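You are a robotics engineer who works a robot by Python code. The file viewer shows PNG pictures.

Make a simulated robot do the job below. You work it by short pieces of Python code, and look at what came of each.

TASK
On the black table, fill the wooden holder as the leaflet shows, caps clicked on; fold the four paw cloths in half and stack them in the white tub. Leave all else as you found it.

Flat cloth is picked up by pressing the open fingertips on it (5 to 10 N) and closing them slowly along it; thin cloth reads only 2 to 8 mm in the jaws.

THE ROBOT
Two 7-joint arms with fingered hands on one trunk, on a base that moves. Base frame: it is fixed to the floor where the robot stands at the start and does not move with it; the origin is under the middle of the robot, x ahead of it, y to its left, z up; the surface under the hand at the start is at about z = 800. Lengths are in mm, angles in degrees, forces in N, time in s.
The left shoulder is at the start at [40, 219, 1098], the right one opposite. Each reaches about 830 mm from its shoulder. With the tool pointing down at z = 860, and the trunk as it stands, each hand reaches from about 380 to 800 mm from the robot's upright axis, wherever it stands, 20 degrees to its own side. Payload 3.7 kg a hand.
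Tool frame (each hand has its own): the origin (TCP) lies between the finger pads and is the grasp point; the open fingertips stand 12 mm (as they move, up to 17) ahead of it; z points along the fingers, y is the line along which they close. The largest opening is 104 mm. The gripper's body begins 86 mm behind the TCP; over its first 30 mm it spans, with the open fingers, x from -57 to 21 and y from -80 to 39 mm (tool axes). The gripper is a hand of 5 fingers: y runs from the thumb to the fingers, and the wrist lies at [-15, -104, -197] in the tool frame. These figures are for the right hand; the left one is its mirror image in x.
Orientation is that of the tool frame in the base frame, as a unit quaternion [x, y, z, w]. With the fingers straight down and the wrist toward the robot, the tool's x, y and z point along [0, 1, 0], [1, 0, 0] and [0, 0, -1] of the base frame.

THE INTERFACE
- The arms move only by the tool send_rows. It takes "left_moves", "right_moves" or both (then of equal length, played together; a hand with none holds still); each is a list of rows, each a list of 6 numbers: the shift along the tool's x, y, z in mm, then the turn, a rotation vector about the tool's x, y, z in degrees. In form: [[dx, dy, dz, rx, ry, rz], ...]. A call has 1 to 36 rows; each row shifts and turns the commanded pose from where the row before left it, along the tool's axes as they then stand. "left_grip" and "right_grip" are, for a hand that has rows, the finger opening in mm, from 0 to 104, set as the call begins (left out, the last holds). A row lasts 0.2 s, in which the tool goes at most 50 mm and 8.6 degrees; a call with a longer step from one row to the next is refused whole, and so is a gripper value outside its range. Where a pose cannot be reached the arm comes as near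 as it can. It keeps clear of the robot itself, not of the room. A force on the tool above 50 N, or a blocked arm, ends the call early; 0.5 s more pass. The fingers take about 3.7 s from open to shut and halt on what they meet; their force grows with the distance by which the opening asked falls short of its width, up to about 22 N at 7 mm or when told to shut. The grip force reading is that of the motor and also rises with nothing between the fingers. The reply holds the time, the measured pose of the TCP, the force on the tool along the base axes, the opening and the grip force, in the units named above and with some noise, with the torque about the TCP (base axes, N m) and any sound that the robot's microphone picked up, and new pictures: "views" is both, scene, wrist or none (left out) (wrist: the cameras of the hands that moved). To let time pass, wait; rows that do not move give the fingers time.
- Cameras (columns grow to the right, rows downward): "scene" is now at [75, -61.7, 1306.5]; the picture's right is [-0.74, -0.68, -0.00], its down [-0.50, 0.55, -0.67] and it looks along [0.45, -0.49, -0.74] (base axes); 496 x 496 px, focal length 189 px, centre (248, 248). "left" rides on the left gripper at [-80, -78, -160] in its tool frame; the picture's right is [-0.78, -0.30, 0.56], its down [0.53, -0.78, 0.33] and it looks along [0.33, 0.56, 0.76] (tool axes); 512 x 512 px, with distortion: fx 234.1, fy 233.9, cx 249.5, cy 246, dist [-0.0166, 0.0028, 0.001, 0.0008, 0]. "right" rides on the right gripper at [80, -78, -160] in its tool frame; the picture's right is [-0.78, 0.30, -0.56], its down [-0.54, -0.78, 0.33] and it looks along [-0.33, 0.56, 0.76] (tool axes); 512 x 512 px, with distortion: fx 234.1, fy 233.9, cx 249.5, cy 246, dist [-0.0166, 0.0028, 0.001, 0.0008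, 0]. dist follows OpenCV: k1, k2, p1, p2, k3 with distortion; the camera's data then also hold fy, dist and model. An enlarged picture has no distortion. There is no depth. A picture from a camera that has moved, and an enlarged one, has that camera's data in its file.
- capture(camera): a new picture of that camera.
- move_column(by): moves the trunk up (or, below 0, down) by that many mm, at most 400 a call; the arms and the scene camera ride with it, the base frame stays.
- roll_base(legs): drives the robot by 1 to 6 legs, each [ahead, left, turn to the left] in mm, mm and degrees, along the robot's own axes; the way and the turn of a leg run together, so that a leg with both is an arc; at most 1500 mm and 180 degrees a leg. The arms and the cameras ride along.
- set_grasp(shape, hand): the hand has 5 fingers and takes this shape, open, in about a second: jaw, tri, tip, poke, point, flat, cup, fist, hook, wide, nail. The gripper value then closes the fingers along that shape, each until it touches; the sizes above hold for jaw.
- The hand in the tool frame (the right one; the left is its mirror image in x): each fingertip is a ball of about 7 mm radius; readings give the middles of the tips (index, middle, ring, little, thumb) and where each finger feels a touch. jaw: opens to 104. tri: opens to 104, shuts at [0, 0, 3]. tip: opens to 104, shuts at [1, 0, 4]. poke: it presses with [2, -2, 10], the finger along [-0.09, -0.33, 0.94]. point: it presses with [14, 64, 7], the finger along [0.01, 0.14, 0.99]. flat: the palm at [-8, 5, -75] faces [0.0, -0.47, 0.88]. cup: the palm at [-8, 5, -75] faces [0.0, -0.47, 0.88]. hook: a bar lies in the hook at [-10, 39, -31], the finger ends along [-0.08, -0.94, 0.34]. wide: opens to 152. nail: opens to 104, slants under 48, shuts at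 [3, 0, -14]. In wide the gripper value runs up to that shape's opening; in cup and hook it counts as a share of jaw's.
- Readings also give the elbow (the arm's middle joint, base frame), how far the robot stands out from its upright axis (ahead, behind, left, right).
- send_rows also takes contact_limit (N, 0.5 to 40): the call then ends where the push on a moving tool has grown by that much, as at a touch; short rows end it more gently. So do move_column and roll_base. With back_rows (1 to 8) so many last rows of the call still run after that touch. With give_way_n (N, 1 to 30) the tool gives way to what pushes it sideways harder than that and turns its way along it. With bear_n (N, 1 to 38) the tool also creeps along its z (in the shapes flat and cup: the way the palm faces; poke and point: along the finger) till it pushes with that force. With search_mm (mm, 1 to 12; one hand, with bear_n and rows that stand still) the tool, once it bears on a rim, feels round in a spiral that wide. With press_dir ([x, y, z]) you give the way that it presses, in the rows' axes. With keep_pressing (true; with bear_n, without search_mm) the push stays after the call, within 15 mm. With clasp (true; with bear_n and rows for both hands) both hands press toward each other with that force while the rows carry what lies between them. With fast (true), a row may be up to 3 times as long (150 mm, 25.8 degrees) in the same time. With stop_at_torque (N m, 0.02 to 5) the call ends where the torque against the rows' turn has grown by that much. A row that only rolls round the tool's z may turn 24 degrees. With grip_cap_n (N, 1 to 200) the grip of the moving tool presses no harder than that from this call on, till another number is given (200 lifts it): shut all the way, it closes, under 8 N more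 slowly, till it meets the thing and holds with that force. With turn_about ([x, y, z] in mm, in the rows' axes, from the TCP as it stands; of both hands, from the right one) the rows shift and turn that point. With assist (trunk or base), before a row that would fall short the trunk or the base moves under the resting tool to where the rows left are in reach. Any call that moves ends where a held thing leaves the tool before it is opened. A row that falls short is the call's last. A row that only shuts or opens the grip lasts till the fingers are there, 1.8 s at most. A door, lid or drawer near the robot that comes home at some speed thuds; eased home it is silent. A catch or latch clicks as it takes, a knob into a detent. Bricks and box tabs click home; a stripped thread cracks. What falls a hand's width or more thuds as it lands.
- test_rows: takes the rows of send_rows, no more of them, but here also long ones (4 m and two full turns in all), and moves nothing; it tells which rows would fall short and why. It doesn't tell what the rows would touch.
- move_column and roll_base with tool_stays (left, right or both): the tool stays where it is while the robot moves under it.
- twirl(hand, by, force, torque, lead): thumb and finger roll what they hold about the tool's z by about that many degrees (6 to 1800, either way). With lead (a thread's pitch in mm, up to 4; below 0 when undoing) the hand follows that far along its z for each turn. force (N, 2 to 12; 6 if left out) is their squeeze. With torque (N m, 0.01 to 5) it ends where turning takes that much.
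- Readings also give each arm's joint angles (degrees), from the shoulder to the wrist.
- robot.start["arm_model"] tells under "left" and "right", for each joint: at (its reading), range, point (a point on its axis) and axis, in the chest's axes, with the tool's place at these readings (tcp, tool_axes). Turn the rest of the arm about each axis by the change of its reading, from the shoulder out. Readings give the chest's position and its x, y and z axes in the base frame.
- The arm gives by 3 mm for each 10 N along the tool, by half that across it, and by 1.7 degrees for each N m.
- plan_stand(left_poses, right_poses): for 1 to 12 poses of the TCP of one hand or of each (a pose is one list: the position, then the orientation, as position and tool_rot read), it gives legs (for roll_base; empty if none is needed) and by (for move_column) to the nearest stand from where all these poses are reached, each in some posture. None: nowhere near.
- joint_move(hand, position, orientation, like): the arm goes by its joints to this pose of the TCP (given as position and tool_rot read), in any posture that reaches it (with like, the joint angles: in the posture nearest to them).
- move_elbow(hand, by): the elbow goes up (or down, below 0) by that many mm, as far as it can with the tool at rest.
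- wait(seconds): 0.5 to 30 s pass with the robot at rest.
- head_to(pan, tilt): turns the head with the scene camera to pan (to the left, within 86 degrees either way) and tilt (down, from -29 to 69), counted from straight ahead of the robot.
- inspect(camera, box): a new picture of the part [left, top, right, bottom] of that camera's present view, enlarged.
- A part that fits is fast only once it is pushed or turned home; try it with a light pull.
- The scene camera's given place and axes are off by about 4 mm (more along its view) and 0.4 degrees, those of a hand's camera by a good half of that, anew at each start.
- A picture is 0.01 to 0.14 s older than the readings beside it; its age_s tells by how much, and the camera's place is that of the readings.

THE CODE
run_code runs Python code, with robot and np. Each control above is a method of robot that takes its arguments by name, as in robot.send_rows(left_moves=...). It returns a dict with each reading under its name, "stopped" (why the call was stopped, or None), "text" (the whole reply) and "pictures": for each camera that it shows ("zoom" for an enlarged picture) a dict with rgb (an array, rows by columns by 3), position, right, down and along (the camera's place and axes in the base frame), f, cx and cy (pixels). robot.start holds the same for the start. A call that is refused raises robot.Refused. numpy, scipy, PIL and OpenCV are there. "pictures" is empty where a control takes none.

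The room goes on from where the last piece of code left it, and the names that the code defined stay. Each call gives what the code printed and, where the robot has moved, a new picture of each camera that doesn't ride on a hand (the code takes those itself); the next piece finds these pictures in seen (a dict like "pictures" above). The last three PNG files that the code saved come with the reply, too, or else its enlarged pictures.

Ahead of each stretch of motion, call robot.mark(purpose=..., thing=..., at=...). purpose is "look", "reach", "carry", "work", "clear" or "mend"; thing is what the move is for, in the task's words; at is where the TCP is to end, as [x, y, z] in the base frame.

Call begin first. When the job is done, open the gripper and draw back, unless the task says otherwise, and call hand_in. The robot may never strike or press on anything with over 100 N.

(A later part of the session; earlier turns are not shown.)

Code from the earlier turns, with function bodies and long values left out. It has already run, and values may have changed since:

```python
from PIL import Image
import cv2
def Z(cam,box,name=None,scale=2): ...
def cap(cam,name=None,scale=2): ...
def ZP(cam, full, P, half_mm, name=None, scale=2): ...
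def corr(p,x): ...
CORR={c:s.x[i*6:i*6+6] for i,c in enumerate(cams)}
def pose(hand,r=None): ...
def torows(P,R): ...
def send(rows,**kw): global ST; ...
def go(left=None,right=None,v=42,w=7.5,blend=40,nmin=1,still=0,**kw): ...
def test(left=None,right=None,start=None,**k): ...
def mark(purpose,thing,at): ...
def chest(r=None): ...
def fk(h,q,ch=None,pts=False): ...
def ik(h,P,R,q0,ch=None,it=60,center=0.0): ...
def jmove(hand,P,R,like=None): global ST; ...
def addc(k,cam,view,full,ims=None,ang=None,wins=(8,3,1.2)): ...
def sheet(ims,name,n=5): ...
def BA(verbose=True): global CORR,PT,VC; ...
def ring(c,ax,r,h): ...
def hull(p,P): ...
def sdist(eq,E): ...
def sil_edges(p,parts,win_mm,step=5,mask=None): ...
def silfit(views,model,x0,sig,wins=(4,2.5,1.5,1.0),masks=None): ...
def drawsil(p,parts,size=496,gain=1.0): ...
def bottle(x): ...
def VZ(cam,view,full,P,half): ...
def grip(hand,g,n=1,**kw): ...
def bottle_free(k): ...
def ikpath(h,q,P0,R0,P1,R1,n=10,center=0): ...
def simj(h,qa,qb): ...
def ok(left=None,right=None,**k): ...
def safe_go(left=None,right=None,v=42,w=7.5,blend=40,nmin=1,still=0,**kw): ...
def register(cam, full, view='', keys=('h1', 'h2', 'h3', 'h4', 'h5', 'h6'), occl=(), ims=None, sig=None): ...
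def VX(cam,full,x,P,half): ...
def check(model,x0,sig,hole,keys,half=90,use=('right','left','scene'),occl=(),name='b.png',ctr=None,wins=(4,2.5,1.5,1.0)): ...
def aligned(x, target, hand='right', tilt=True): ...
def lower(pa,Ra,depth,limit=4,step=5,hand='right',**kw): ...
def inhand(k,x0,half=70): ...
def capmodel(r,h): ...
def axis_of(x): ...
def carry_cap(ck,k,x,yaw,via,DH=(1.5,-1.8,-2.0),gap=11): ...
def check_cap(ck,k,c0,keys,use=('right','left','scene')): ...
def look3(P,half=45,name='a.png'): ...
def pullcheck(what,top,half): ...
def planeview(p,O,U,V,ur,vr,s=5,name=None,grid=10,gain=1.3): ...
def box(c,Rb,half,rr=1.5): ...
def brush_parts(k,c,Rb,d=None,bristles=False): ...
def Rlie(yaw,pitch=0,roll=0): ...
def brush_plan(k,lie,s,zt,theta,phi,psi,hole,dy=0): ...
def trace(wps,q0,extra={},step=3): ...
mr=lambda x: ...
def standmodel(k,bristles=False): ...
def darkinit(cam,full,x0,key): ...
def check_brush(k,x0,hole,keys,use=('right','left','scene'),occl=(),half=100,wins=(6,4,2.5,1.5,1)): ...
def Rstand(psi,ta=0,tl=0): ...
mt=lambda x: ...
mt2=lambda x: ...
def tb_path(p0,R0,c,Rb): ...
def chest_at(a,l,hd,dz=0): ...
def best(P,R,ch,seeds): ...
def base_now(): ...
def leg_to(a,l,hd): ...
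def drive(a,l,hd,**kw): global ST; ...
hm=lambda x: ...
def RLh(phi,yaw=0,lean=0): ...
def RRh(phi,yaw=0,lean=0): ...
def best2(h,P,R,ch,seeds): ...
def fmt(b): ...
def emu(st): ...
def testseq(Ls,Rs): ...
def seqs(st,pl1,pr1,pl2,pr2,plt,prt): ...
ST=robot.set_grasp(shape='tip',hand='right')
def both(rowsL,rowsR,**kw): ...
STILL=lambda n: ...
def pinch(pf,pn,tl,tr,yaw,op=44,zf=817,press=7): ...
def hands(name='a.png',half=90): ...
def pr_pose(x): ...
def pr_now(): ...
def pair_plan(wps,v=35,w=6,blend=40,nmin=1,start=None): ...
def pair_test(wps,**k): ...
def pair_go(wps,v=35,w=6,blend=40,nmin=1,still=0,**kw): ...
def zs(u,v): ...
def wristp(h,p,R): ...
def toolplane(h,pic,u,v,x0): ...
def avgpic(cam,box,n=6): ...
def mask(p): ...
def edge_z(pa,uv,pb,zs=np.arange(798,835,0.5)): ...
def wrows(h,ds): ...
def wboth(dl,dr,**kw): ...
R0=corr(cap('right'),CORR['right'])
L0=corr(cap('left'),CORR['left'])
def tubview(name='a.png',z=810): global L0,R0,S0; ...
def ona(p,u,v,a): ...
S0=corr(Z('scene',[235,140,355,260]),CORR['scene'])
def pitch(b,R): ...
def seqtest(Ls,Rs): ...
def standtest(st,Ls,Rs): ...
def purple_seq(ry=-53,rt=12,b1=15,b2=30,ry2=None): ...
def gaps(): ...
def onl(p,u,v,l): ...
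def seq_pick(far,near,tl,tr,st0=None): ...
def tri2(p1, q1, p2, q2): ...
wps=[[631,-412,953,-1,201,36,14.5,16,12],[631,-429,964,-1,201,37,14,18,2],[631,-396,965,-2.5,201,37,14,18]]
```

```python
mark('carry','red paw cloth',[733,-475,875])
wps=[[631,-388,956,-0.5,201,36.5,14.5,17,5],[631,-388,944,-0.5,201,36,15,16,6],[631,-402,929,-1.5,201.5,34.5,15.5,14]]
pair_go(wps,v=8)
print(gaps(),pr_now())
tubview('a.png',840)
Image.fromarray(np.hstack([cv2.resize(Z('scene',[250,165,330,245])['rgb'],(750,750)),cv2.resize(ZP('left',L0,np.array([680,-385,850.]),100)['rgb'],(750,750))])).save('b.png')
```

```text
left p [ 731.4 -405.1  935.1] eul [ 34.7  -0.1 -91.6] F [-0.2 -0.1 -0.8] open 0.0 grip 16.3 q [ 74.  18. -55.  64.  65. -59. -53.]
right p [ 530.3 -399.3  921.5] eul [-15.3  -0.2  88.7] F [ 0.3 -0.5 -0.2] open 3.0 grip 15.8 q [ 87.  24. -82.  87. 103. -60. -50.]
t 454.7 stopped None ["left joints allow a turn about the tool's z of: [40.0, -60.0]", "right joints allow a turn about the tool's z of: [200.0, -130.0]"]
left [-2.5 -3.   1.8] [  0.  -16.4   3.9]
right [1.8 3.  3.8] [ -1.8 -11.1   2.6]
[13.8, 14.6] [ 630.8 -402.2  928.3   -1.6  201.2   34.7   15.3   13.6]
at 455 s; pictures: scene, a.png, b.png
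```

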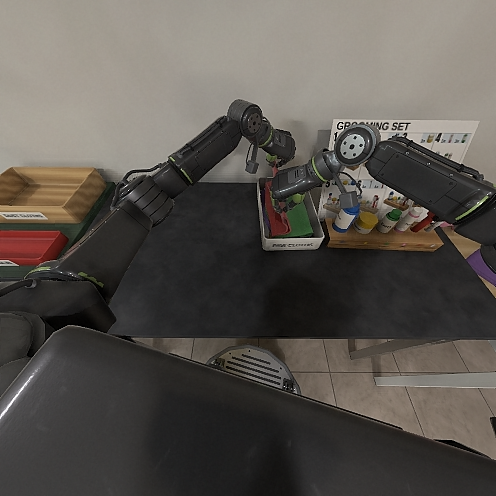

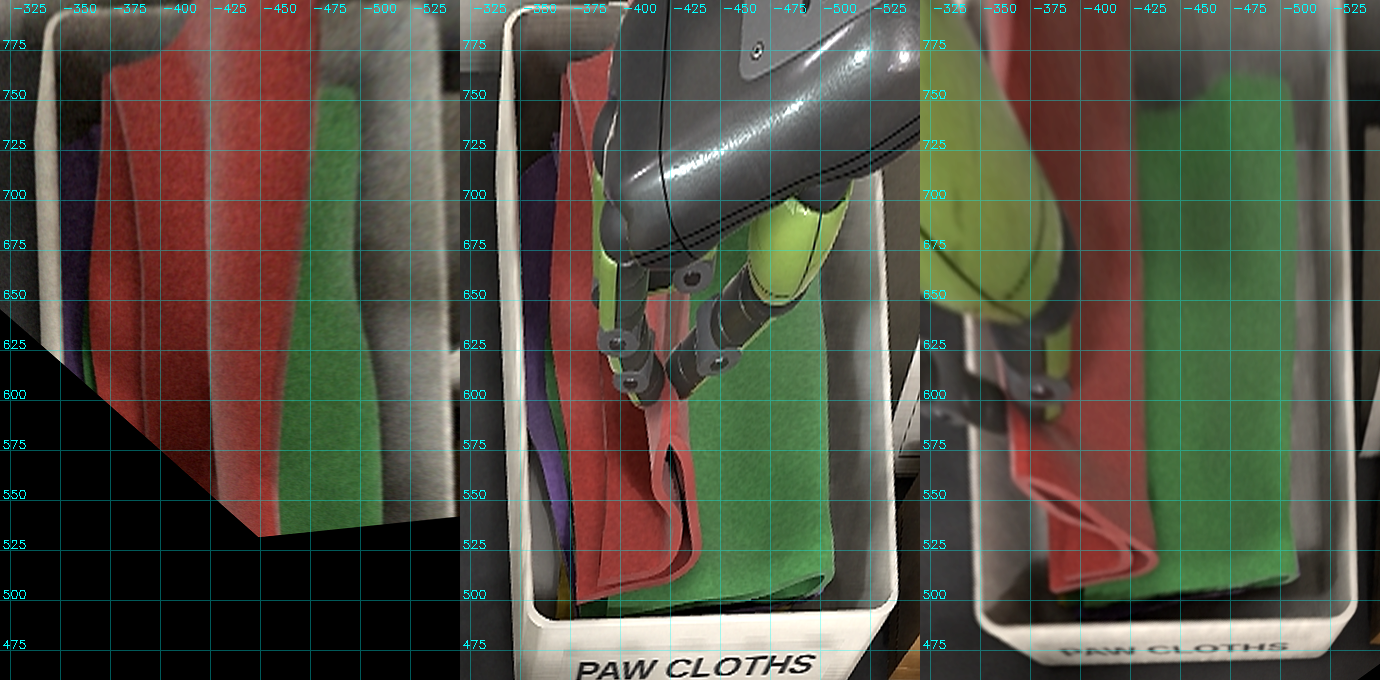

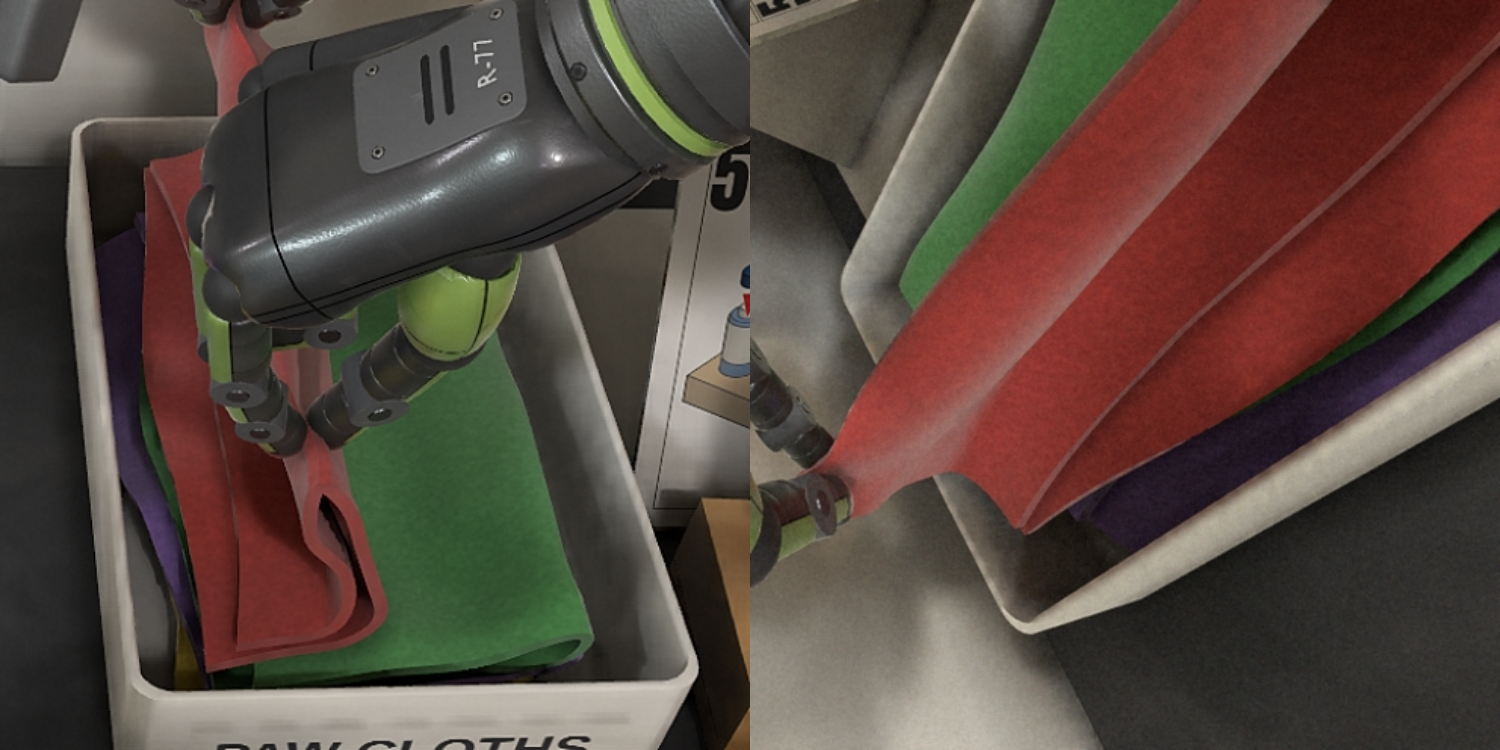

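```python
wps=[[630,-467,875,-1,202,29,19.5,7]]
print(pair_test(wps,v=13))
pair_go(wps,v=13)
print(gaps(),pr_now())
tubview('a.png',843)
Image.fromarray(np.hstack([cv2.resize(Z('scene',[250,165,330,245])['rgb'],(750,750)),cv2.resize(ZP('left',L0,np.array([680,-420,850.]),110)['rgb'],(750,750))])).save('b.png')
```

```text
(9, ['every row is in reach'])
left p [ 731.8 -469.3  878.3] eul [ 28.7   0.3 -91.1] F [ 0.2 -0.2 -0.6] open 0.0 grip 14.9 q [ 75.   4. -56.  42.  67. -55. -59.]
right p [ 528.9 -466.1  872. ] eul [-19.6   0.1  89. ] F [-0.  -0.8 -0.3] open 3.0 grip 16.1 q [ 80.  34. -81.  90. 100. -56. -60.]
t 457.2 stopped None ["left joints allow a turn about the tool's z of: [10.0, -70.0]", "right joints allow a turn about the tool's z of: [140.0, -140.0]"]
left [-2.5 -3.   1.8] [  0.  -16.4   3.9]
right [1.8 3.  3.8] [ -1.8 -11.1   2.6]
[13.8, 14.6] [ 630.4 -467.7  875.1   -0.9  203.    28.7   19.6    6.3]
at 457 s; pictures: scene, a.png, b.png
```

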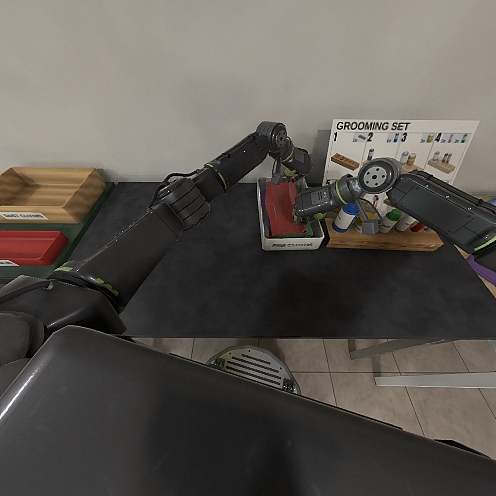

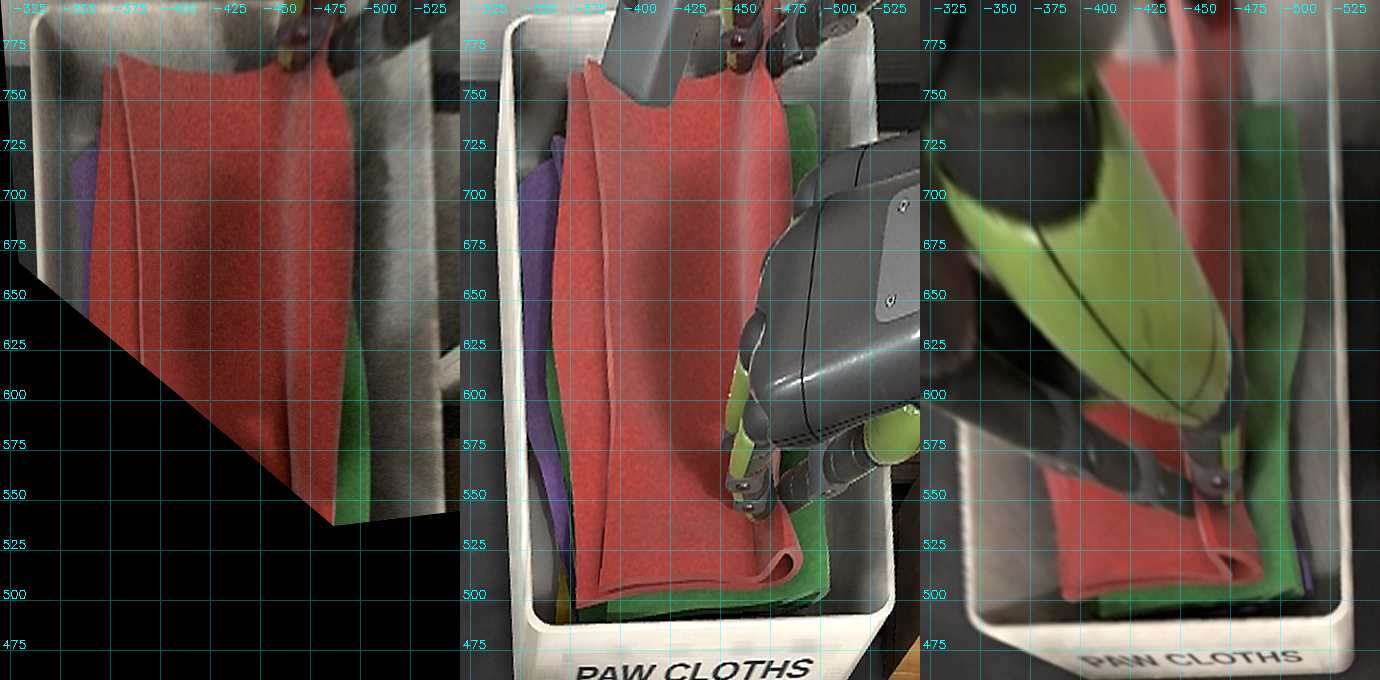

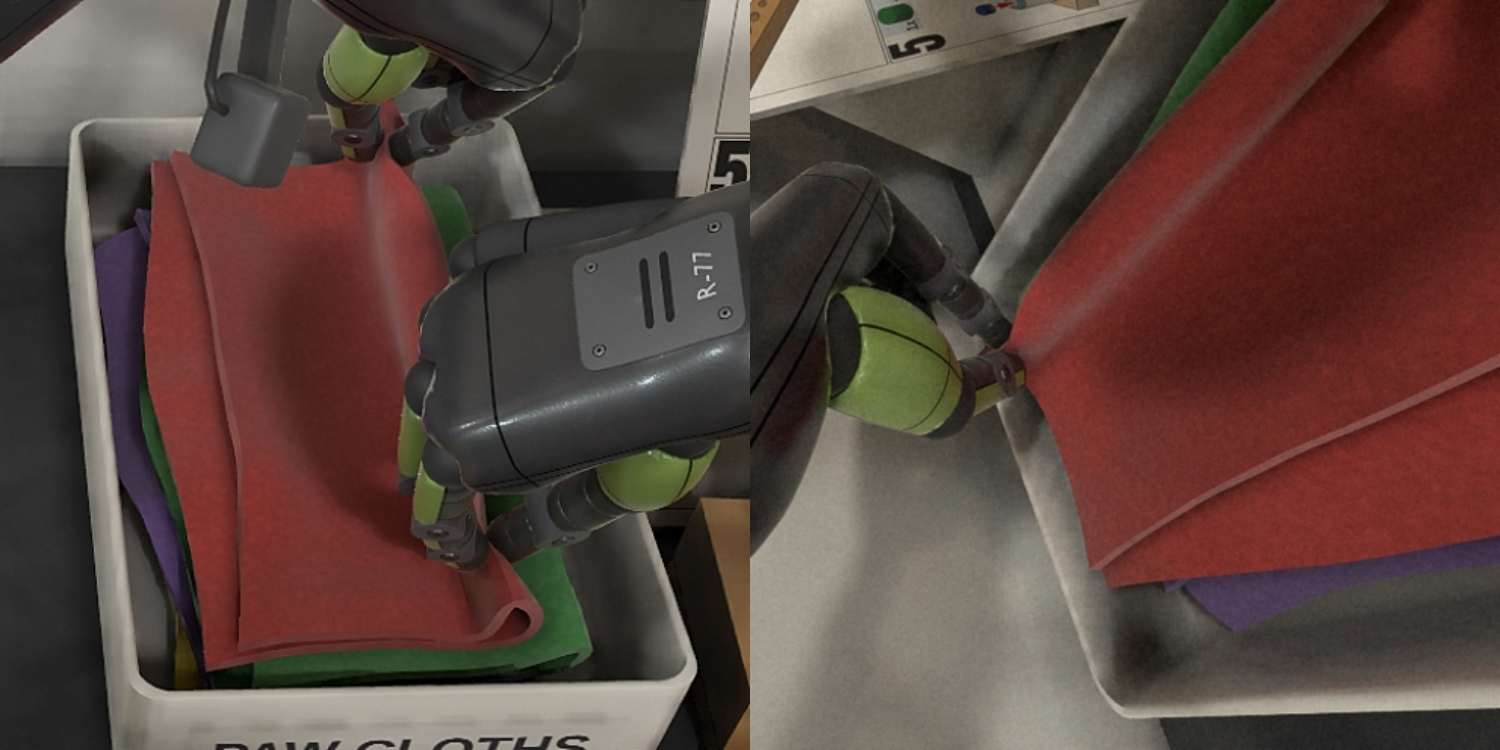

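```python
mark('clear','red paw cloth',[640,-330,1000])
wboth([[0,-2,0],[0,-2,0],[0,0,1],[0,0,4]],[[0,-3,0],[0,-2,0],[0,0,1],[0,0,4]],left_grip=26,right_grip=28)
print(gaps())
tubview('a.png',845)
Image.fromarray(np.hstack([cv2.resize(Z('scene',[250,165,330,245])['rgb'],(750,750)),cv2.resize(ZP('left',L0,np.array([680,-420,850.]),110)['rgb'],(750,750))])).save('b.png')
```

```text
left p [ 731.2 -473.9  884.3] eul [ 28.7   0.3 -91.2] F [ 0.3 -0.2 -1. ] open 25.8 grip 0.0 q [ 76.   3. -55.  41.  66. -55. -59.]
right p [ 528.2 -471.6  876.5] eul [-19.6   0.1  89. ] F [ 0.5 -0.4 -0.1] open 29.6 grip 0.0 q [ 80.  34. -81.  90. 101. -57. -61.]
t 458.4 stopped None ["left joints allow a turn about the tool's z of: [10.0, -70.0]", "right joints allow a turn about the tool's z of: [140.0, -140.0]"]
left [-0.1 20.1  3.5] [ -0.6 -20.6   3.2]
right [-0.2 20.9  5. ] [ -0.3 -22.1   3.1]
[40.7, 43.0]
at 458 s; pictures: scene, a.png, b.png
```

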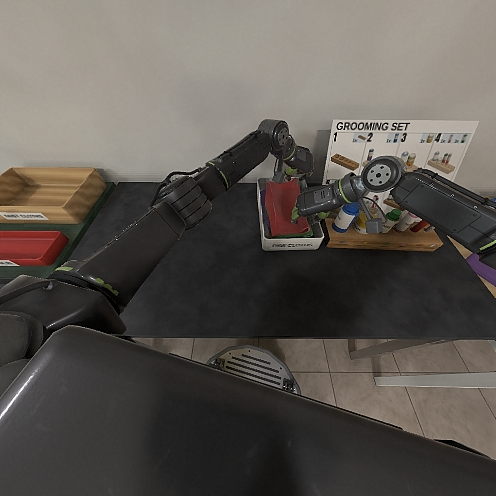

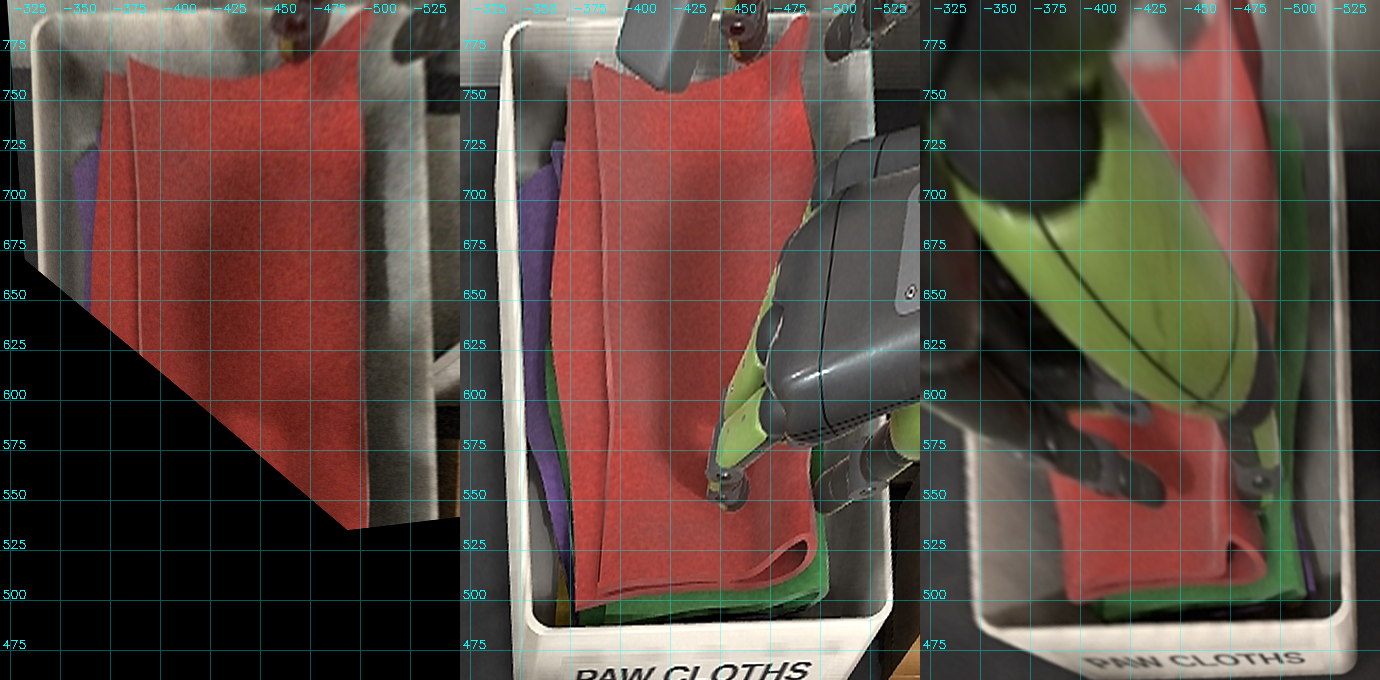

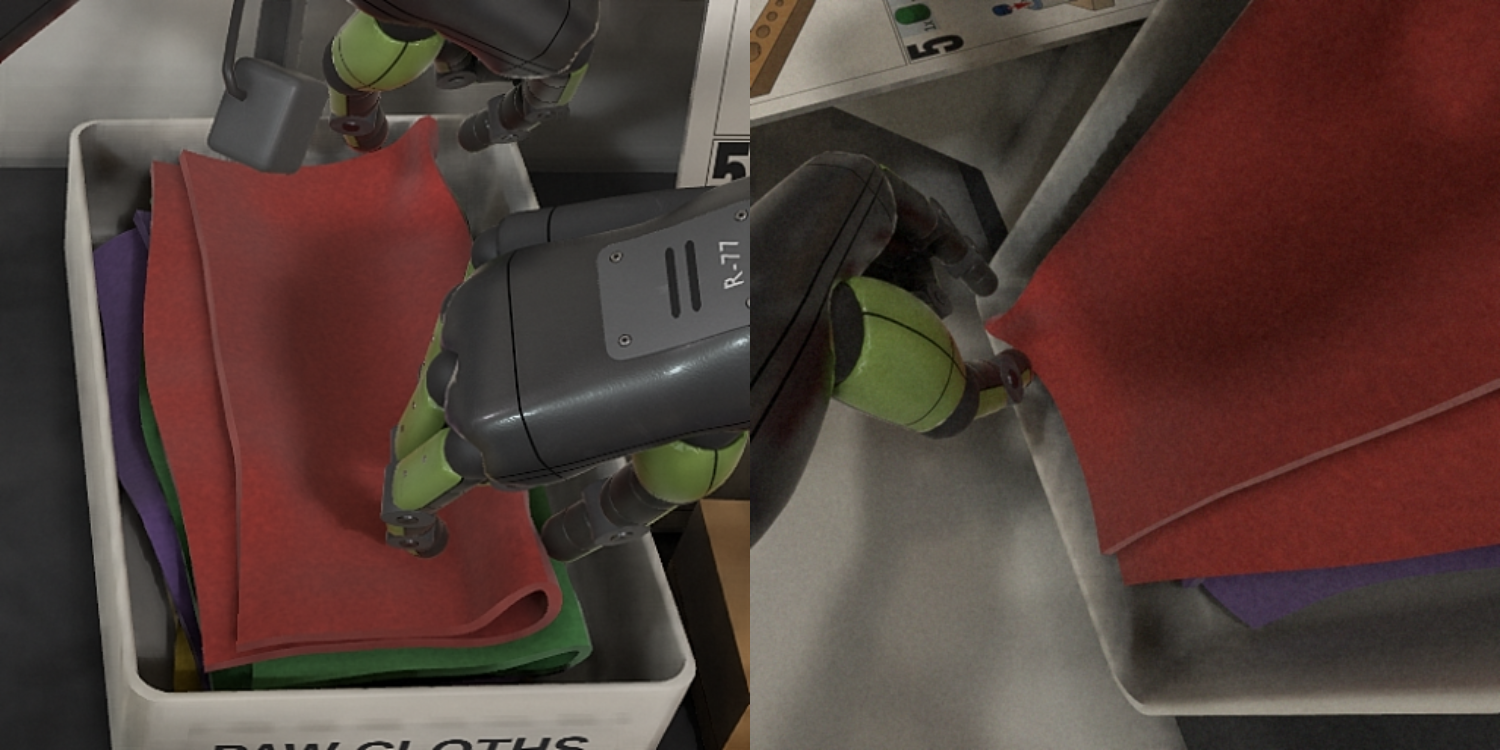

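```python
print('far fold tip',tri2(L0,[793,-504,845],S0,[793,-492,845]))
print('far top corner',tri2(L0,[771,-384,845],S0,[769,-387,845]))
print('far bottom corner',tri2(L0,[764,-373,845],S0,[760,-374,845]))
print('near loop top',tri2(R0,[533,-474,845],S0,[533,-492,845]))
print('near top corner',tri2(R0,[506,-393,845],S0,[507,-389,845]))
print('rim far-left',tri2(L0,[790,-345,845],S0,[789,-348,845]))
za=ZP('left',L0,np.array([760,-485,860.]),45)['rgb']; zb=ZP('scene',corr(cap('scene'),CORR['scene']),np.array([755,-480,860.]),15)['rgb']
Image.fromarray(np.hstack([cv2.resize(za,(750,750)),cv2.resize(zb,(750,750))])).save('a.png')
Image.fromarray(np.clip(cv2.resize(ZP('right',R0,np.array([520,-440,835.]),70)['rgb'],(900,900)).astype(float)*1.3,0,255).astype(np.uint8)).save('b.png')
```

```text
far fold tip [ 744.7 -478.3  877.7]
far top corner [ 755.3 -385.   855.8]
far bottom corner [ 760.3 -373.6  846.3]
near loop top [ 515.2 -483.6  865.2]
near top corner [ 508.8 -389.6  841.9]
rim far-left [ 779.7 -347.4  851.7]
at 458 s; pictures: a.png, b.png
```

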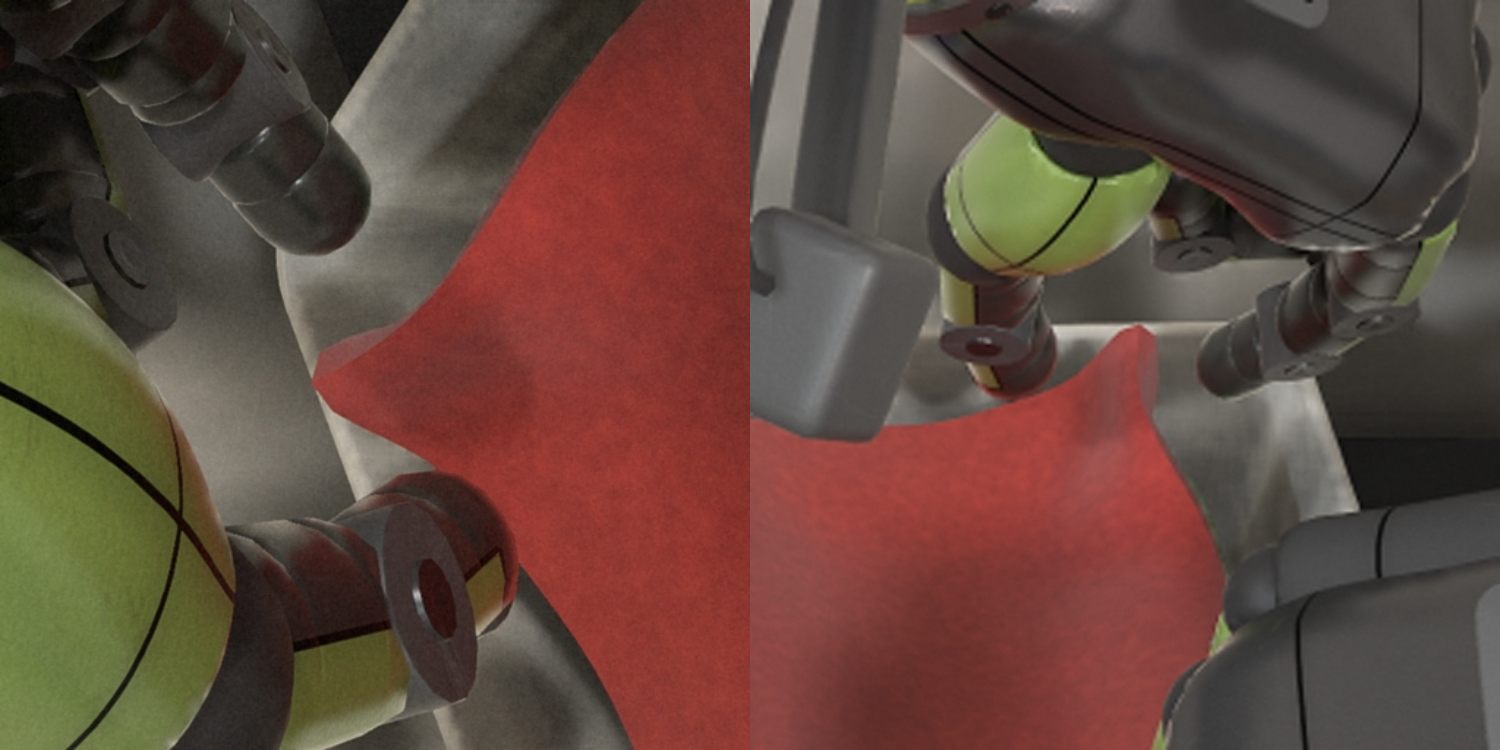

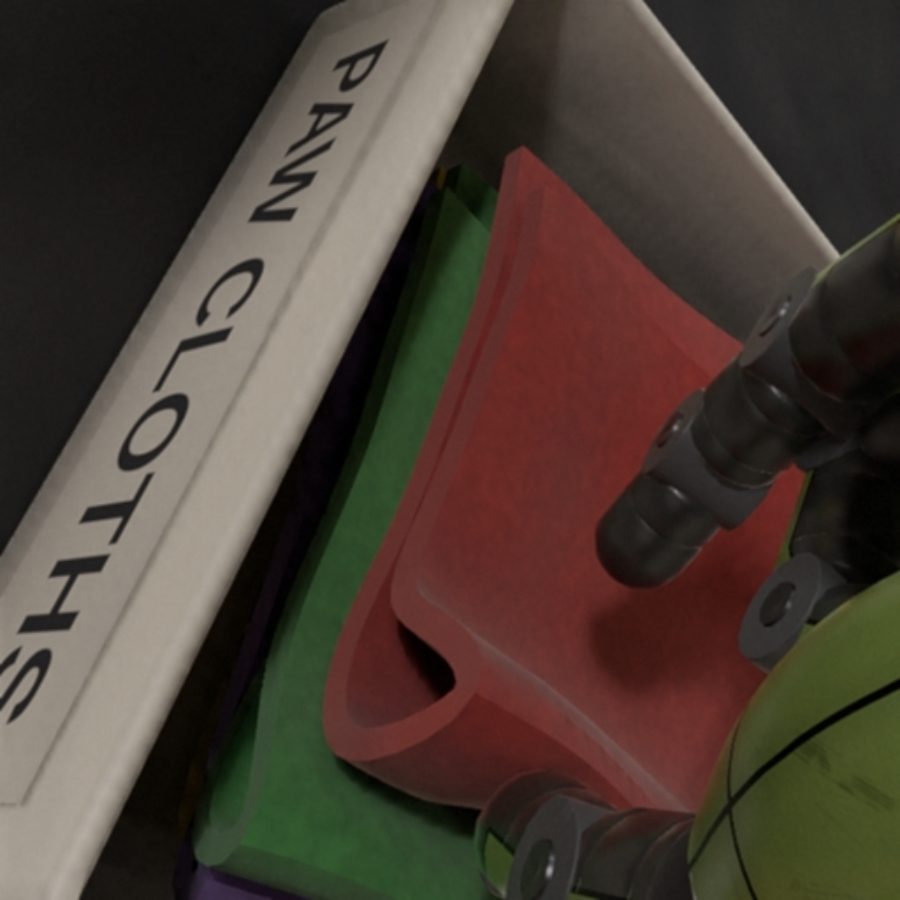

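```python
mark('work','red paw cloth',[739,-466,860])
Rl,Rr=pose('left')[1],pose('right')[1]
Lp=[(np.array([734,-470,894.]),Rl,5),(np.array([739,-452,893.]),Rl,5),(np.array([739,-463,868.]),Rl,4),(np.array([739,-465,858.]),Rl)]
Rp=[(np.array([527,-468,883.]),Rr,5),(np.array([524,-456,882.]),Rr,5),(np.array([524,-463,863.]),Rr,4),(np.array([524,-464,853.]),Rr)]
safe_go(left=Lp,right=Rp,v=10,contact_limit=4)
print(ST['left_force'] if 'left_force' in ST else '', pose('left')[0],pose('right')[0])
tubview('a.png',848)
Image.fromarray(np.hstack([cv2.resize(Z('scene',[250,165,330,245])['rgb'],(750,750)),cv2.resize(ZP('left',L0,np.array([720,-450,850.]),80)['rgb'],(750,750))])).save('b.png')
```

```text
left p [ 739.3 -464.7  857.6] eul [ 28.7   0.3 -91.2] F [ 0.4  0.  -0.9] open 25.5 grip 0.1 q [ 74.   3. -54.  37.  67. -53. -64.]
right p [ 524.  -463.7  853.3] eul [-19.6   0.1  89. ] F [ 0.2 -0.7  0.6] open 29.3 grip 0.1 q [ 78.  34. -82.  91.  99. -54. -60.]
t 462.0 stopped None ["left joints allow a turn about the tool's z of: [10.0, -70.0]", "right joints allow a turn about the tool's z of: [190.0, -140.0]"]
 [ 739.3 -464.7  857.6] [ 524.  -463.7  853.3]
at 462 s; pictures: scene, a.png, b.png
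```

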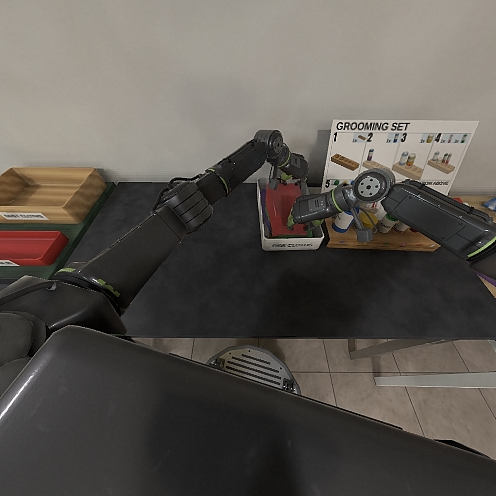

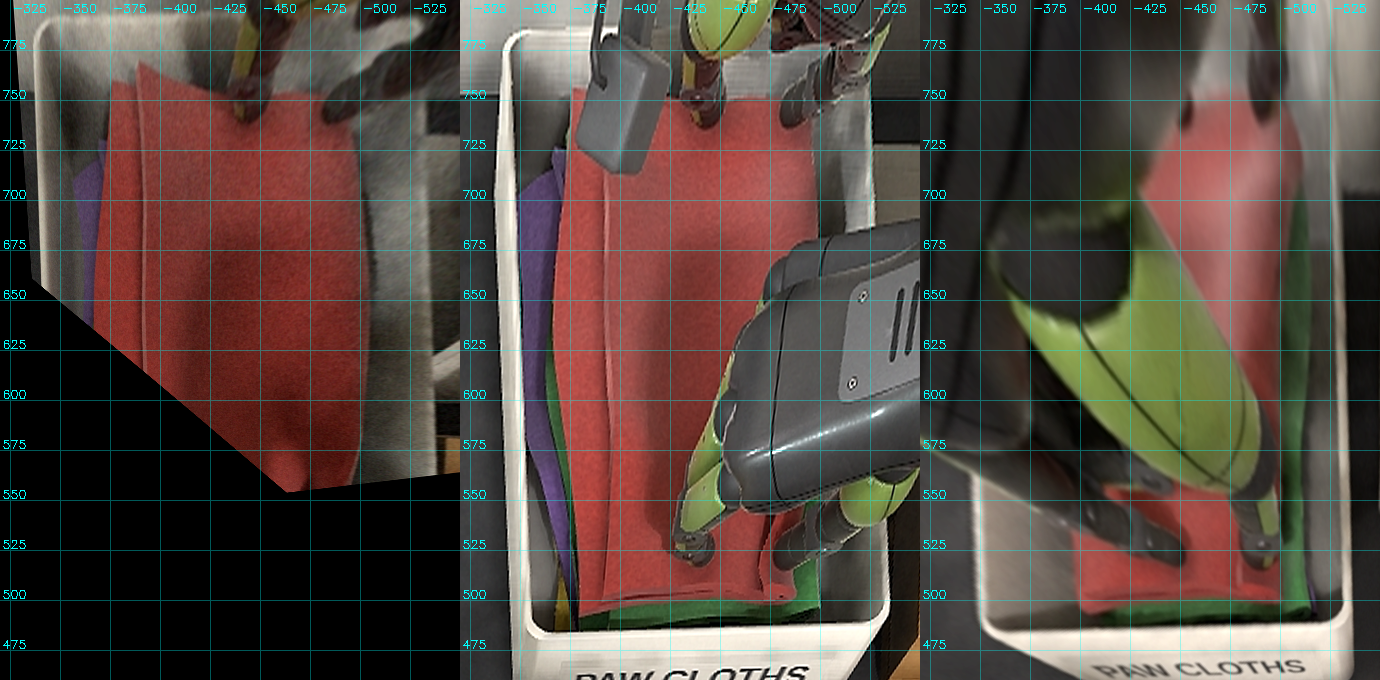

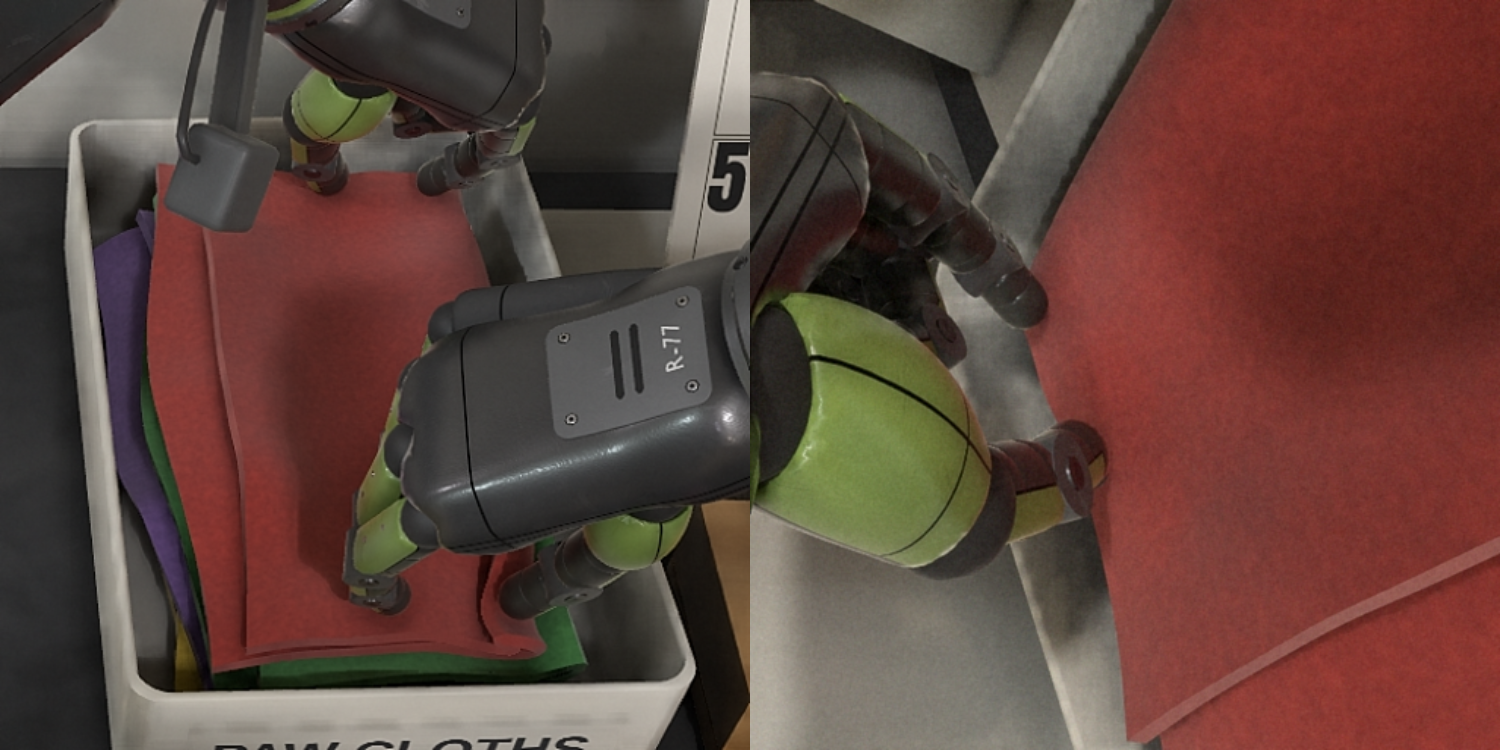

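```python
Lp=[(np.array([739,-465,860.]),Rl,3),(np.array([738,-465,868.]),Rl,4),(np.array([730,-455,905.]),Rl)]
Rp=[(np.array([524,-473,854.]),Rr,3),(np.array([524,-477,865.]),Rr,4),(np.array([522,-462,905.]),Rr)]
safe_go(left=Lp,right=Rp,v=12)
tubview('a.png',848)
Image.fromarray(np.hstack([cv2.resize(Z('scene',[250,165,330,245])['rgb'],(750,750)),np.clip(cv2.resize(ZP('right',R0,np.array([520,-440,835.]),70)['rgb'],(750,750)).astype(float)*1.3,0,255).astype(np.uint8)])).save('b.png')
```

```text
left p [ 729.7 -453.5  905.2] eul [ 28.7   0.2 -91.1] F [-0.1 -0.4 -1. ] open 25.5 grip 0.1 q [ 77.   8. -56.  47.  68. -58. -56.]
right p [ 522.8 -462.3  904.8] eul [-19.6   0.   89.1] F [ 0.1 -1.2 -0.3] open 29.3 grip 0.2 q [ 84.  34. -81.  92. 102. -58. -58.]
t 464.2 stopped None ["left joints allow a turn about the tool's z of: [20.0, -70.0]", "right joints allow a turn about the tool's z of: [190.0, -140.0]"]
at 464 s; pictures: scene, a.png, b.png
```

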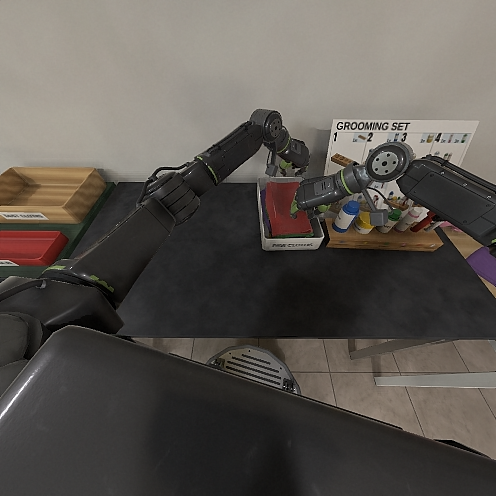

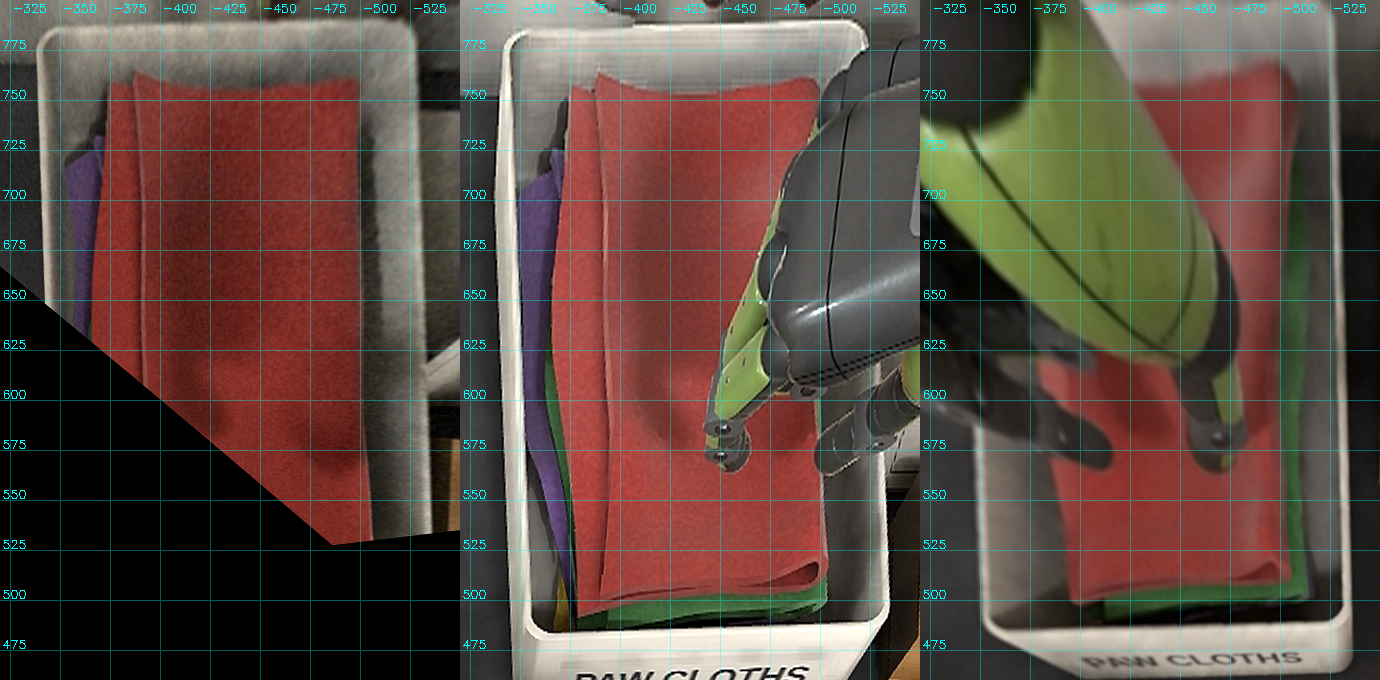

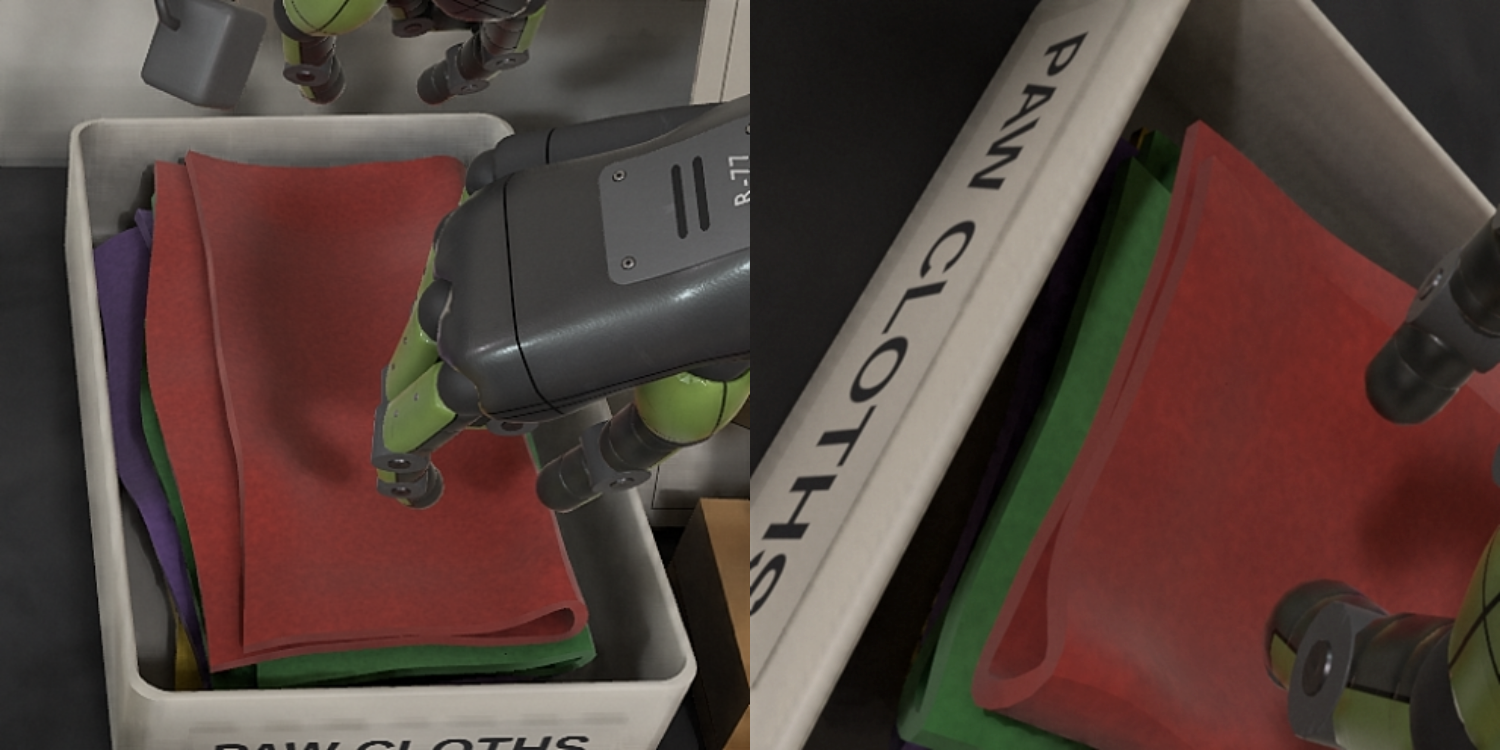

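```python
mark('clear','paw cloths',[560,-130,1020])
Lp=[(np.array([715,-400,965.]),RLh(28,0),50),(np.array([560,-130,1020.]),RLh(28,0))]
Rp=[(np.array([505,-430,965.]),RRh(20,0),50),(np.array([400,-340,1040.]),RRh(20,0))]
print(ok(Lp,Rp,v=42,w=7.5,blend=40,nmin=1))
safe_go(left=Lp,right=Rp,v=42,left_grip=90,right_grip=90)
Sf=cap('scene')
Image.fromarray(Z('scene',[245,150,345,260])['rgb']).resize((900,990)).save('a.png')
Image.fromarray(Z('scene',[310,105,480,275])['rgb']).resize((1100,1100)).save('b.png')
```

```text
['every row is in reach']
left p [ 558.7 -130.8 1018.2] eul [ 28.2  -0.1 -90. ] F [ 0.2 -0.  -0.8] open 90.1 grip 0.0 q [ 60.  72. -34. 114.  96. -74. -46.]
right p [ 400.2 -338.3 1039.4] eul [-20.2   0.1  89.7] F [ 0.3 -0.8  0.3] open 92.0 grip 0.1 q [102.  27. -76. 115. 100. -62. -19.]
t 467.7 stopped None ["left joints allow a turn about the tool's z of: [160.0, -110.0]", "right joints allow a turn about the tool's z of: [190.0, -170.0]"]
at 468 s; pictures: scene, a.png, b.png
```

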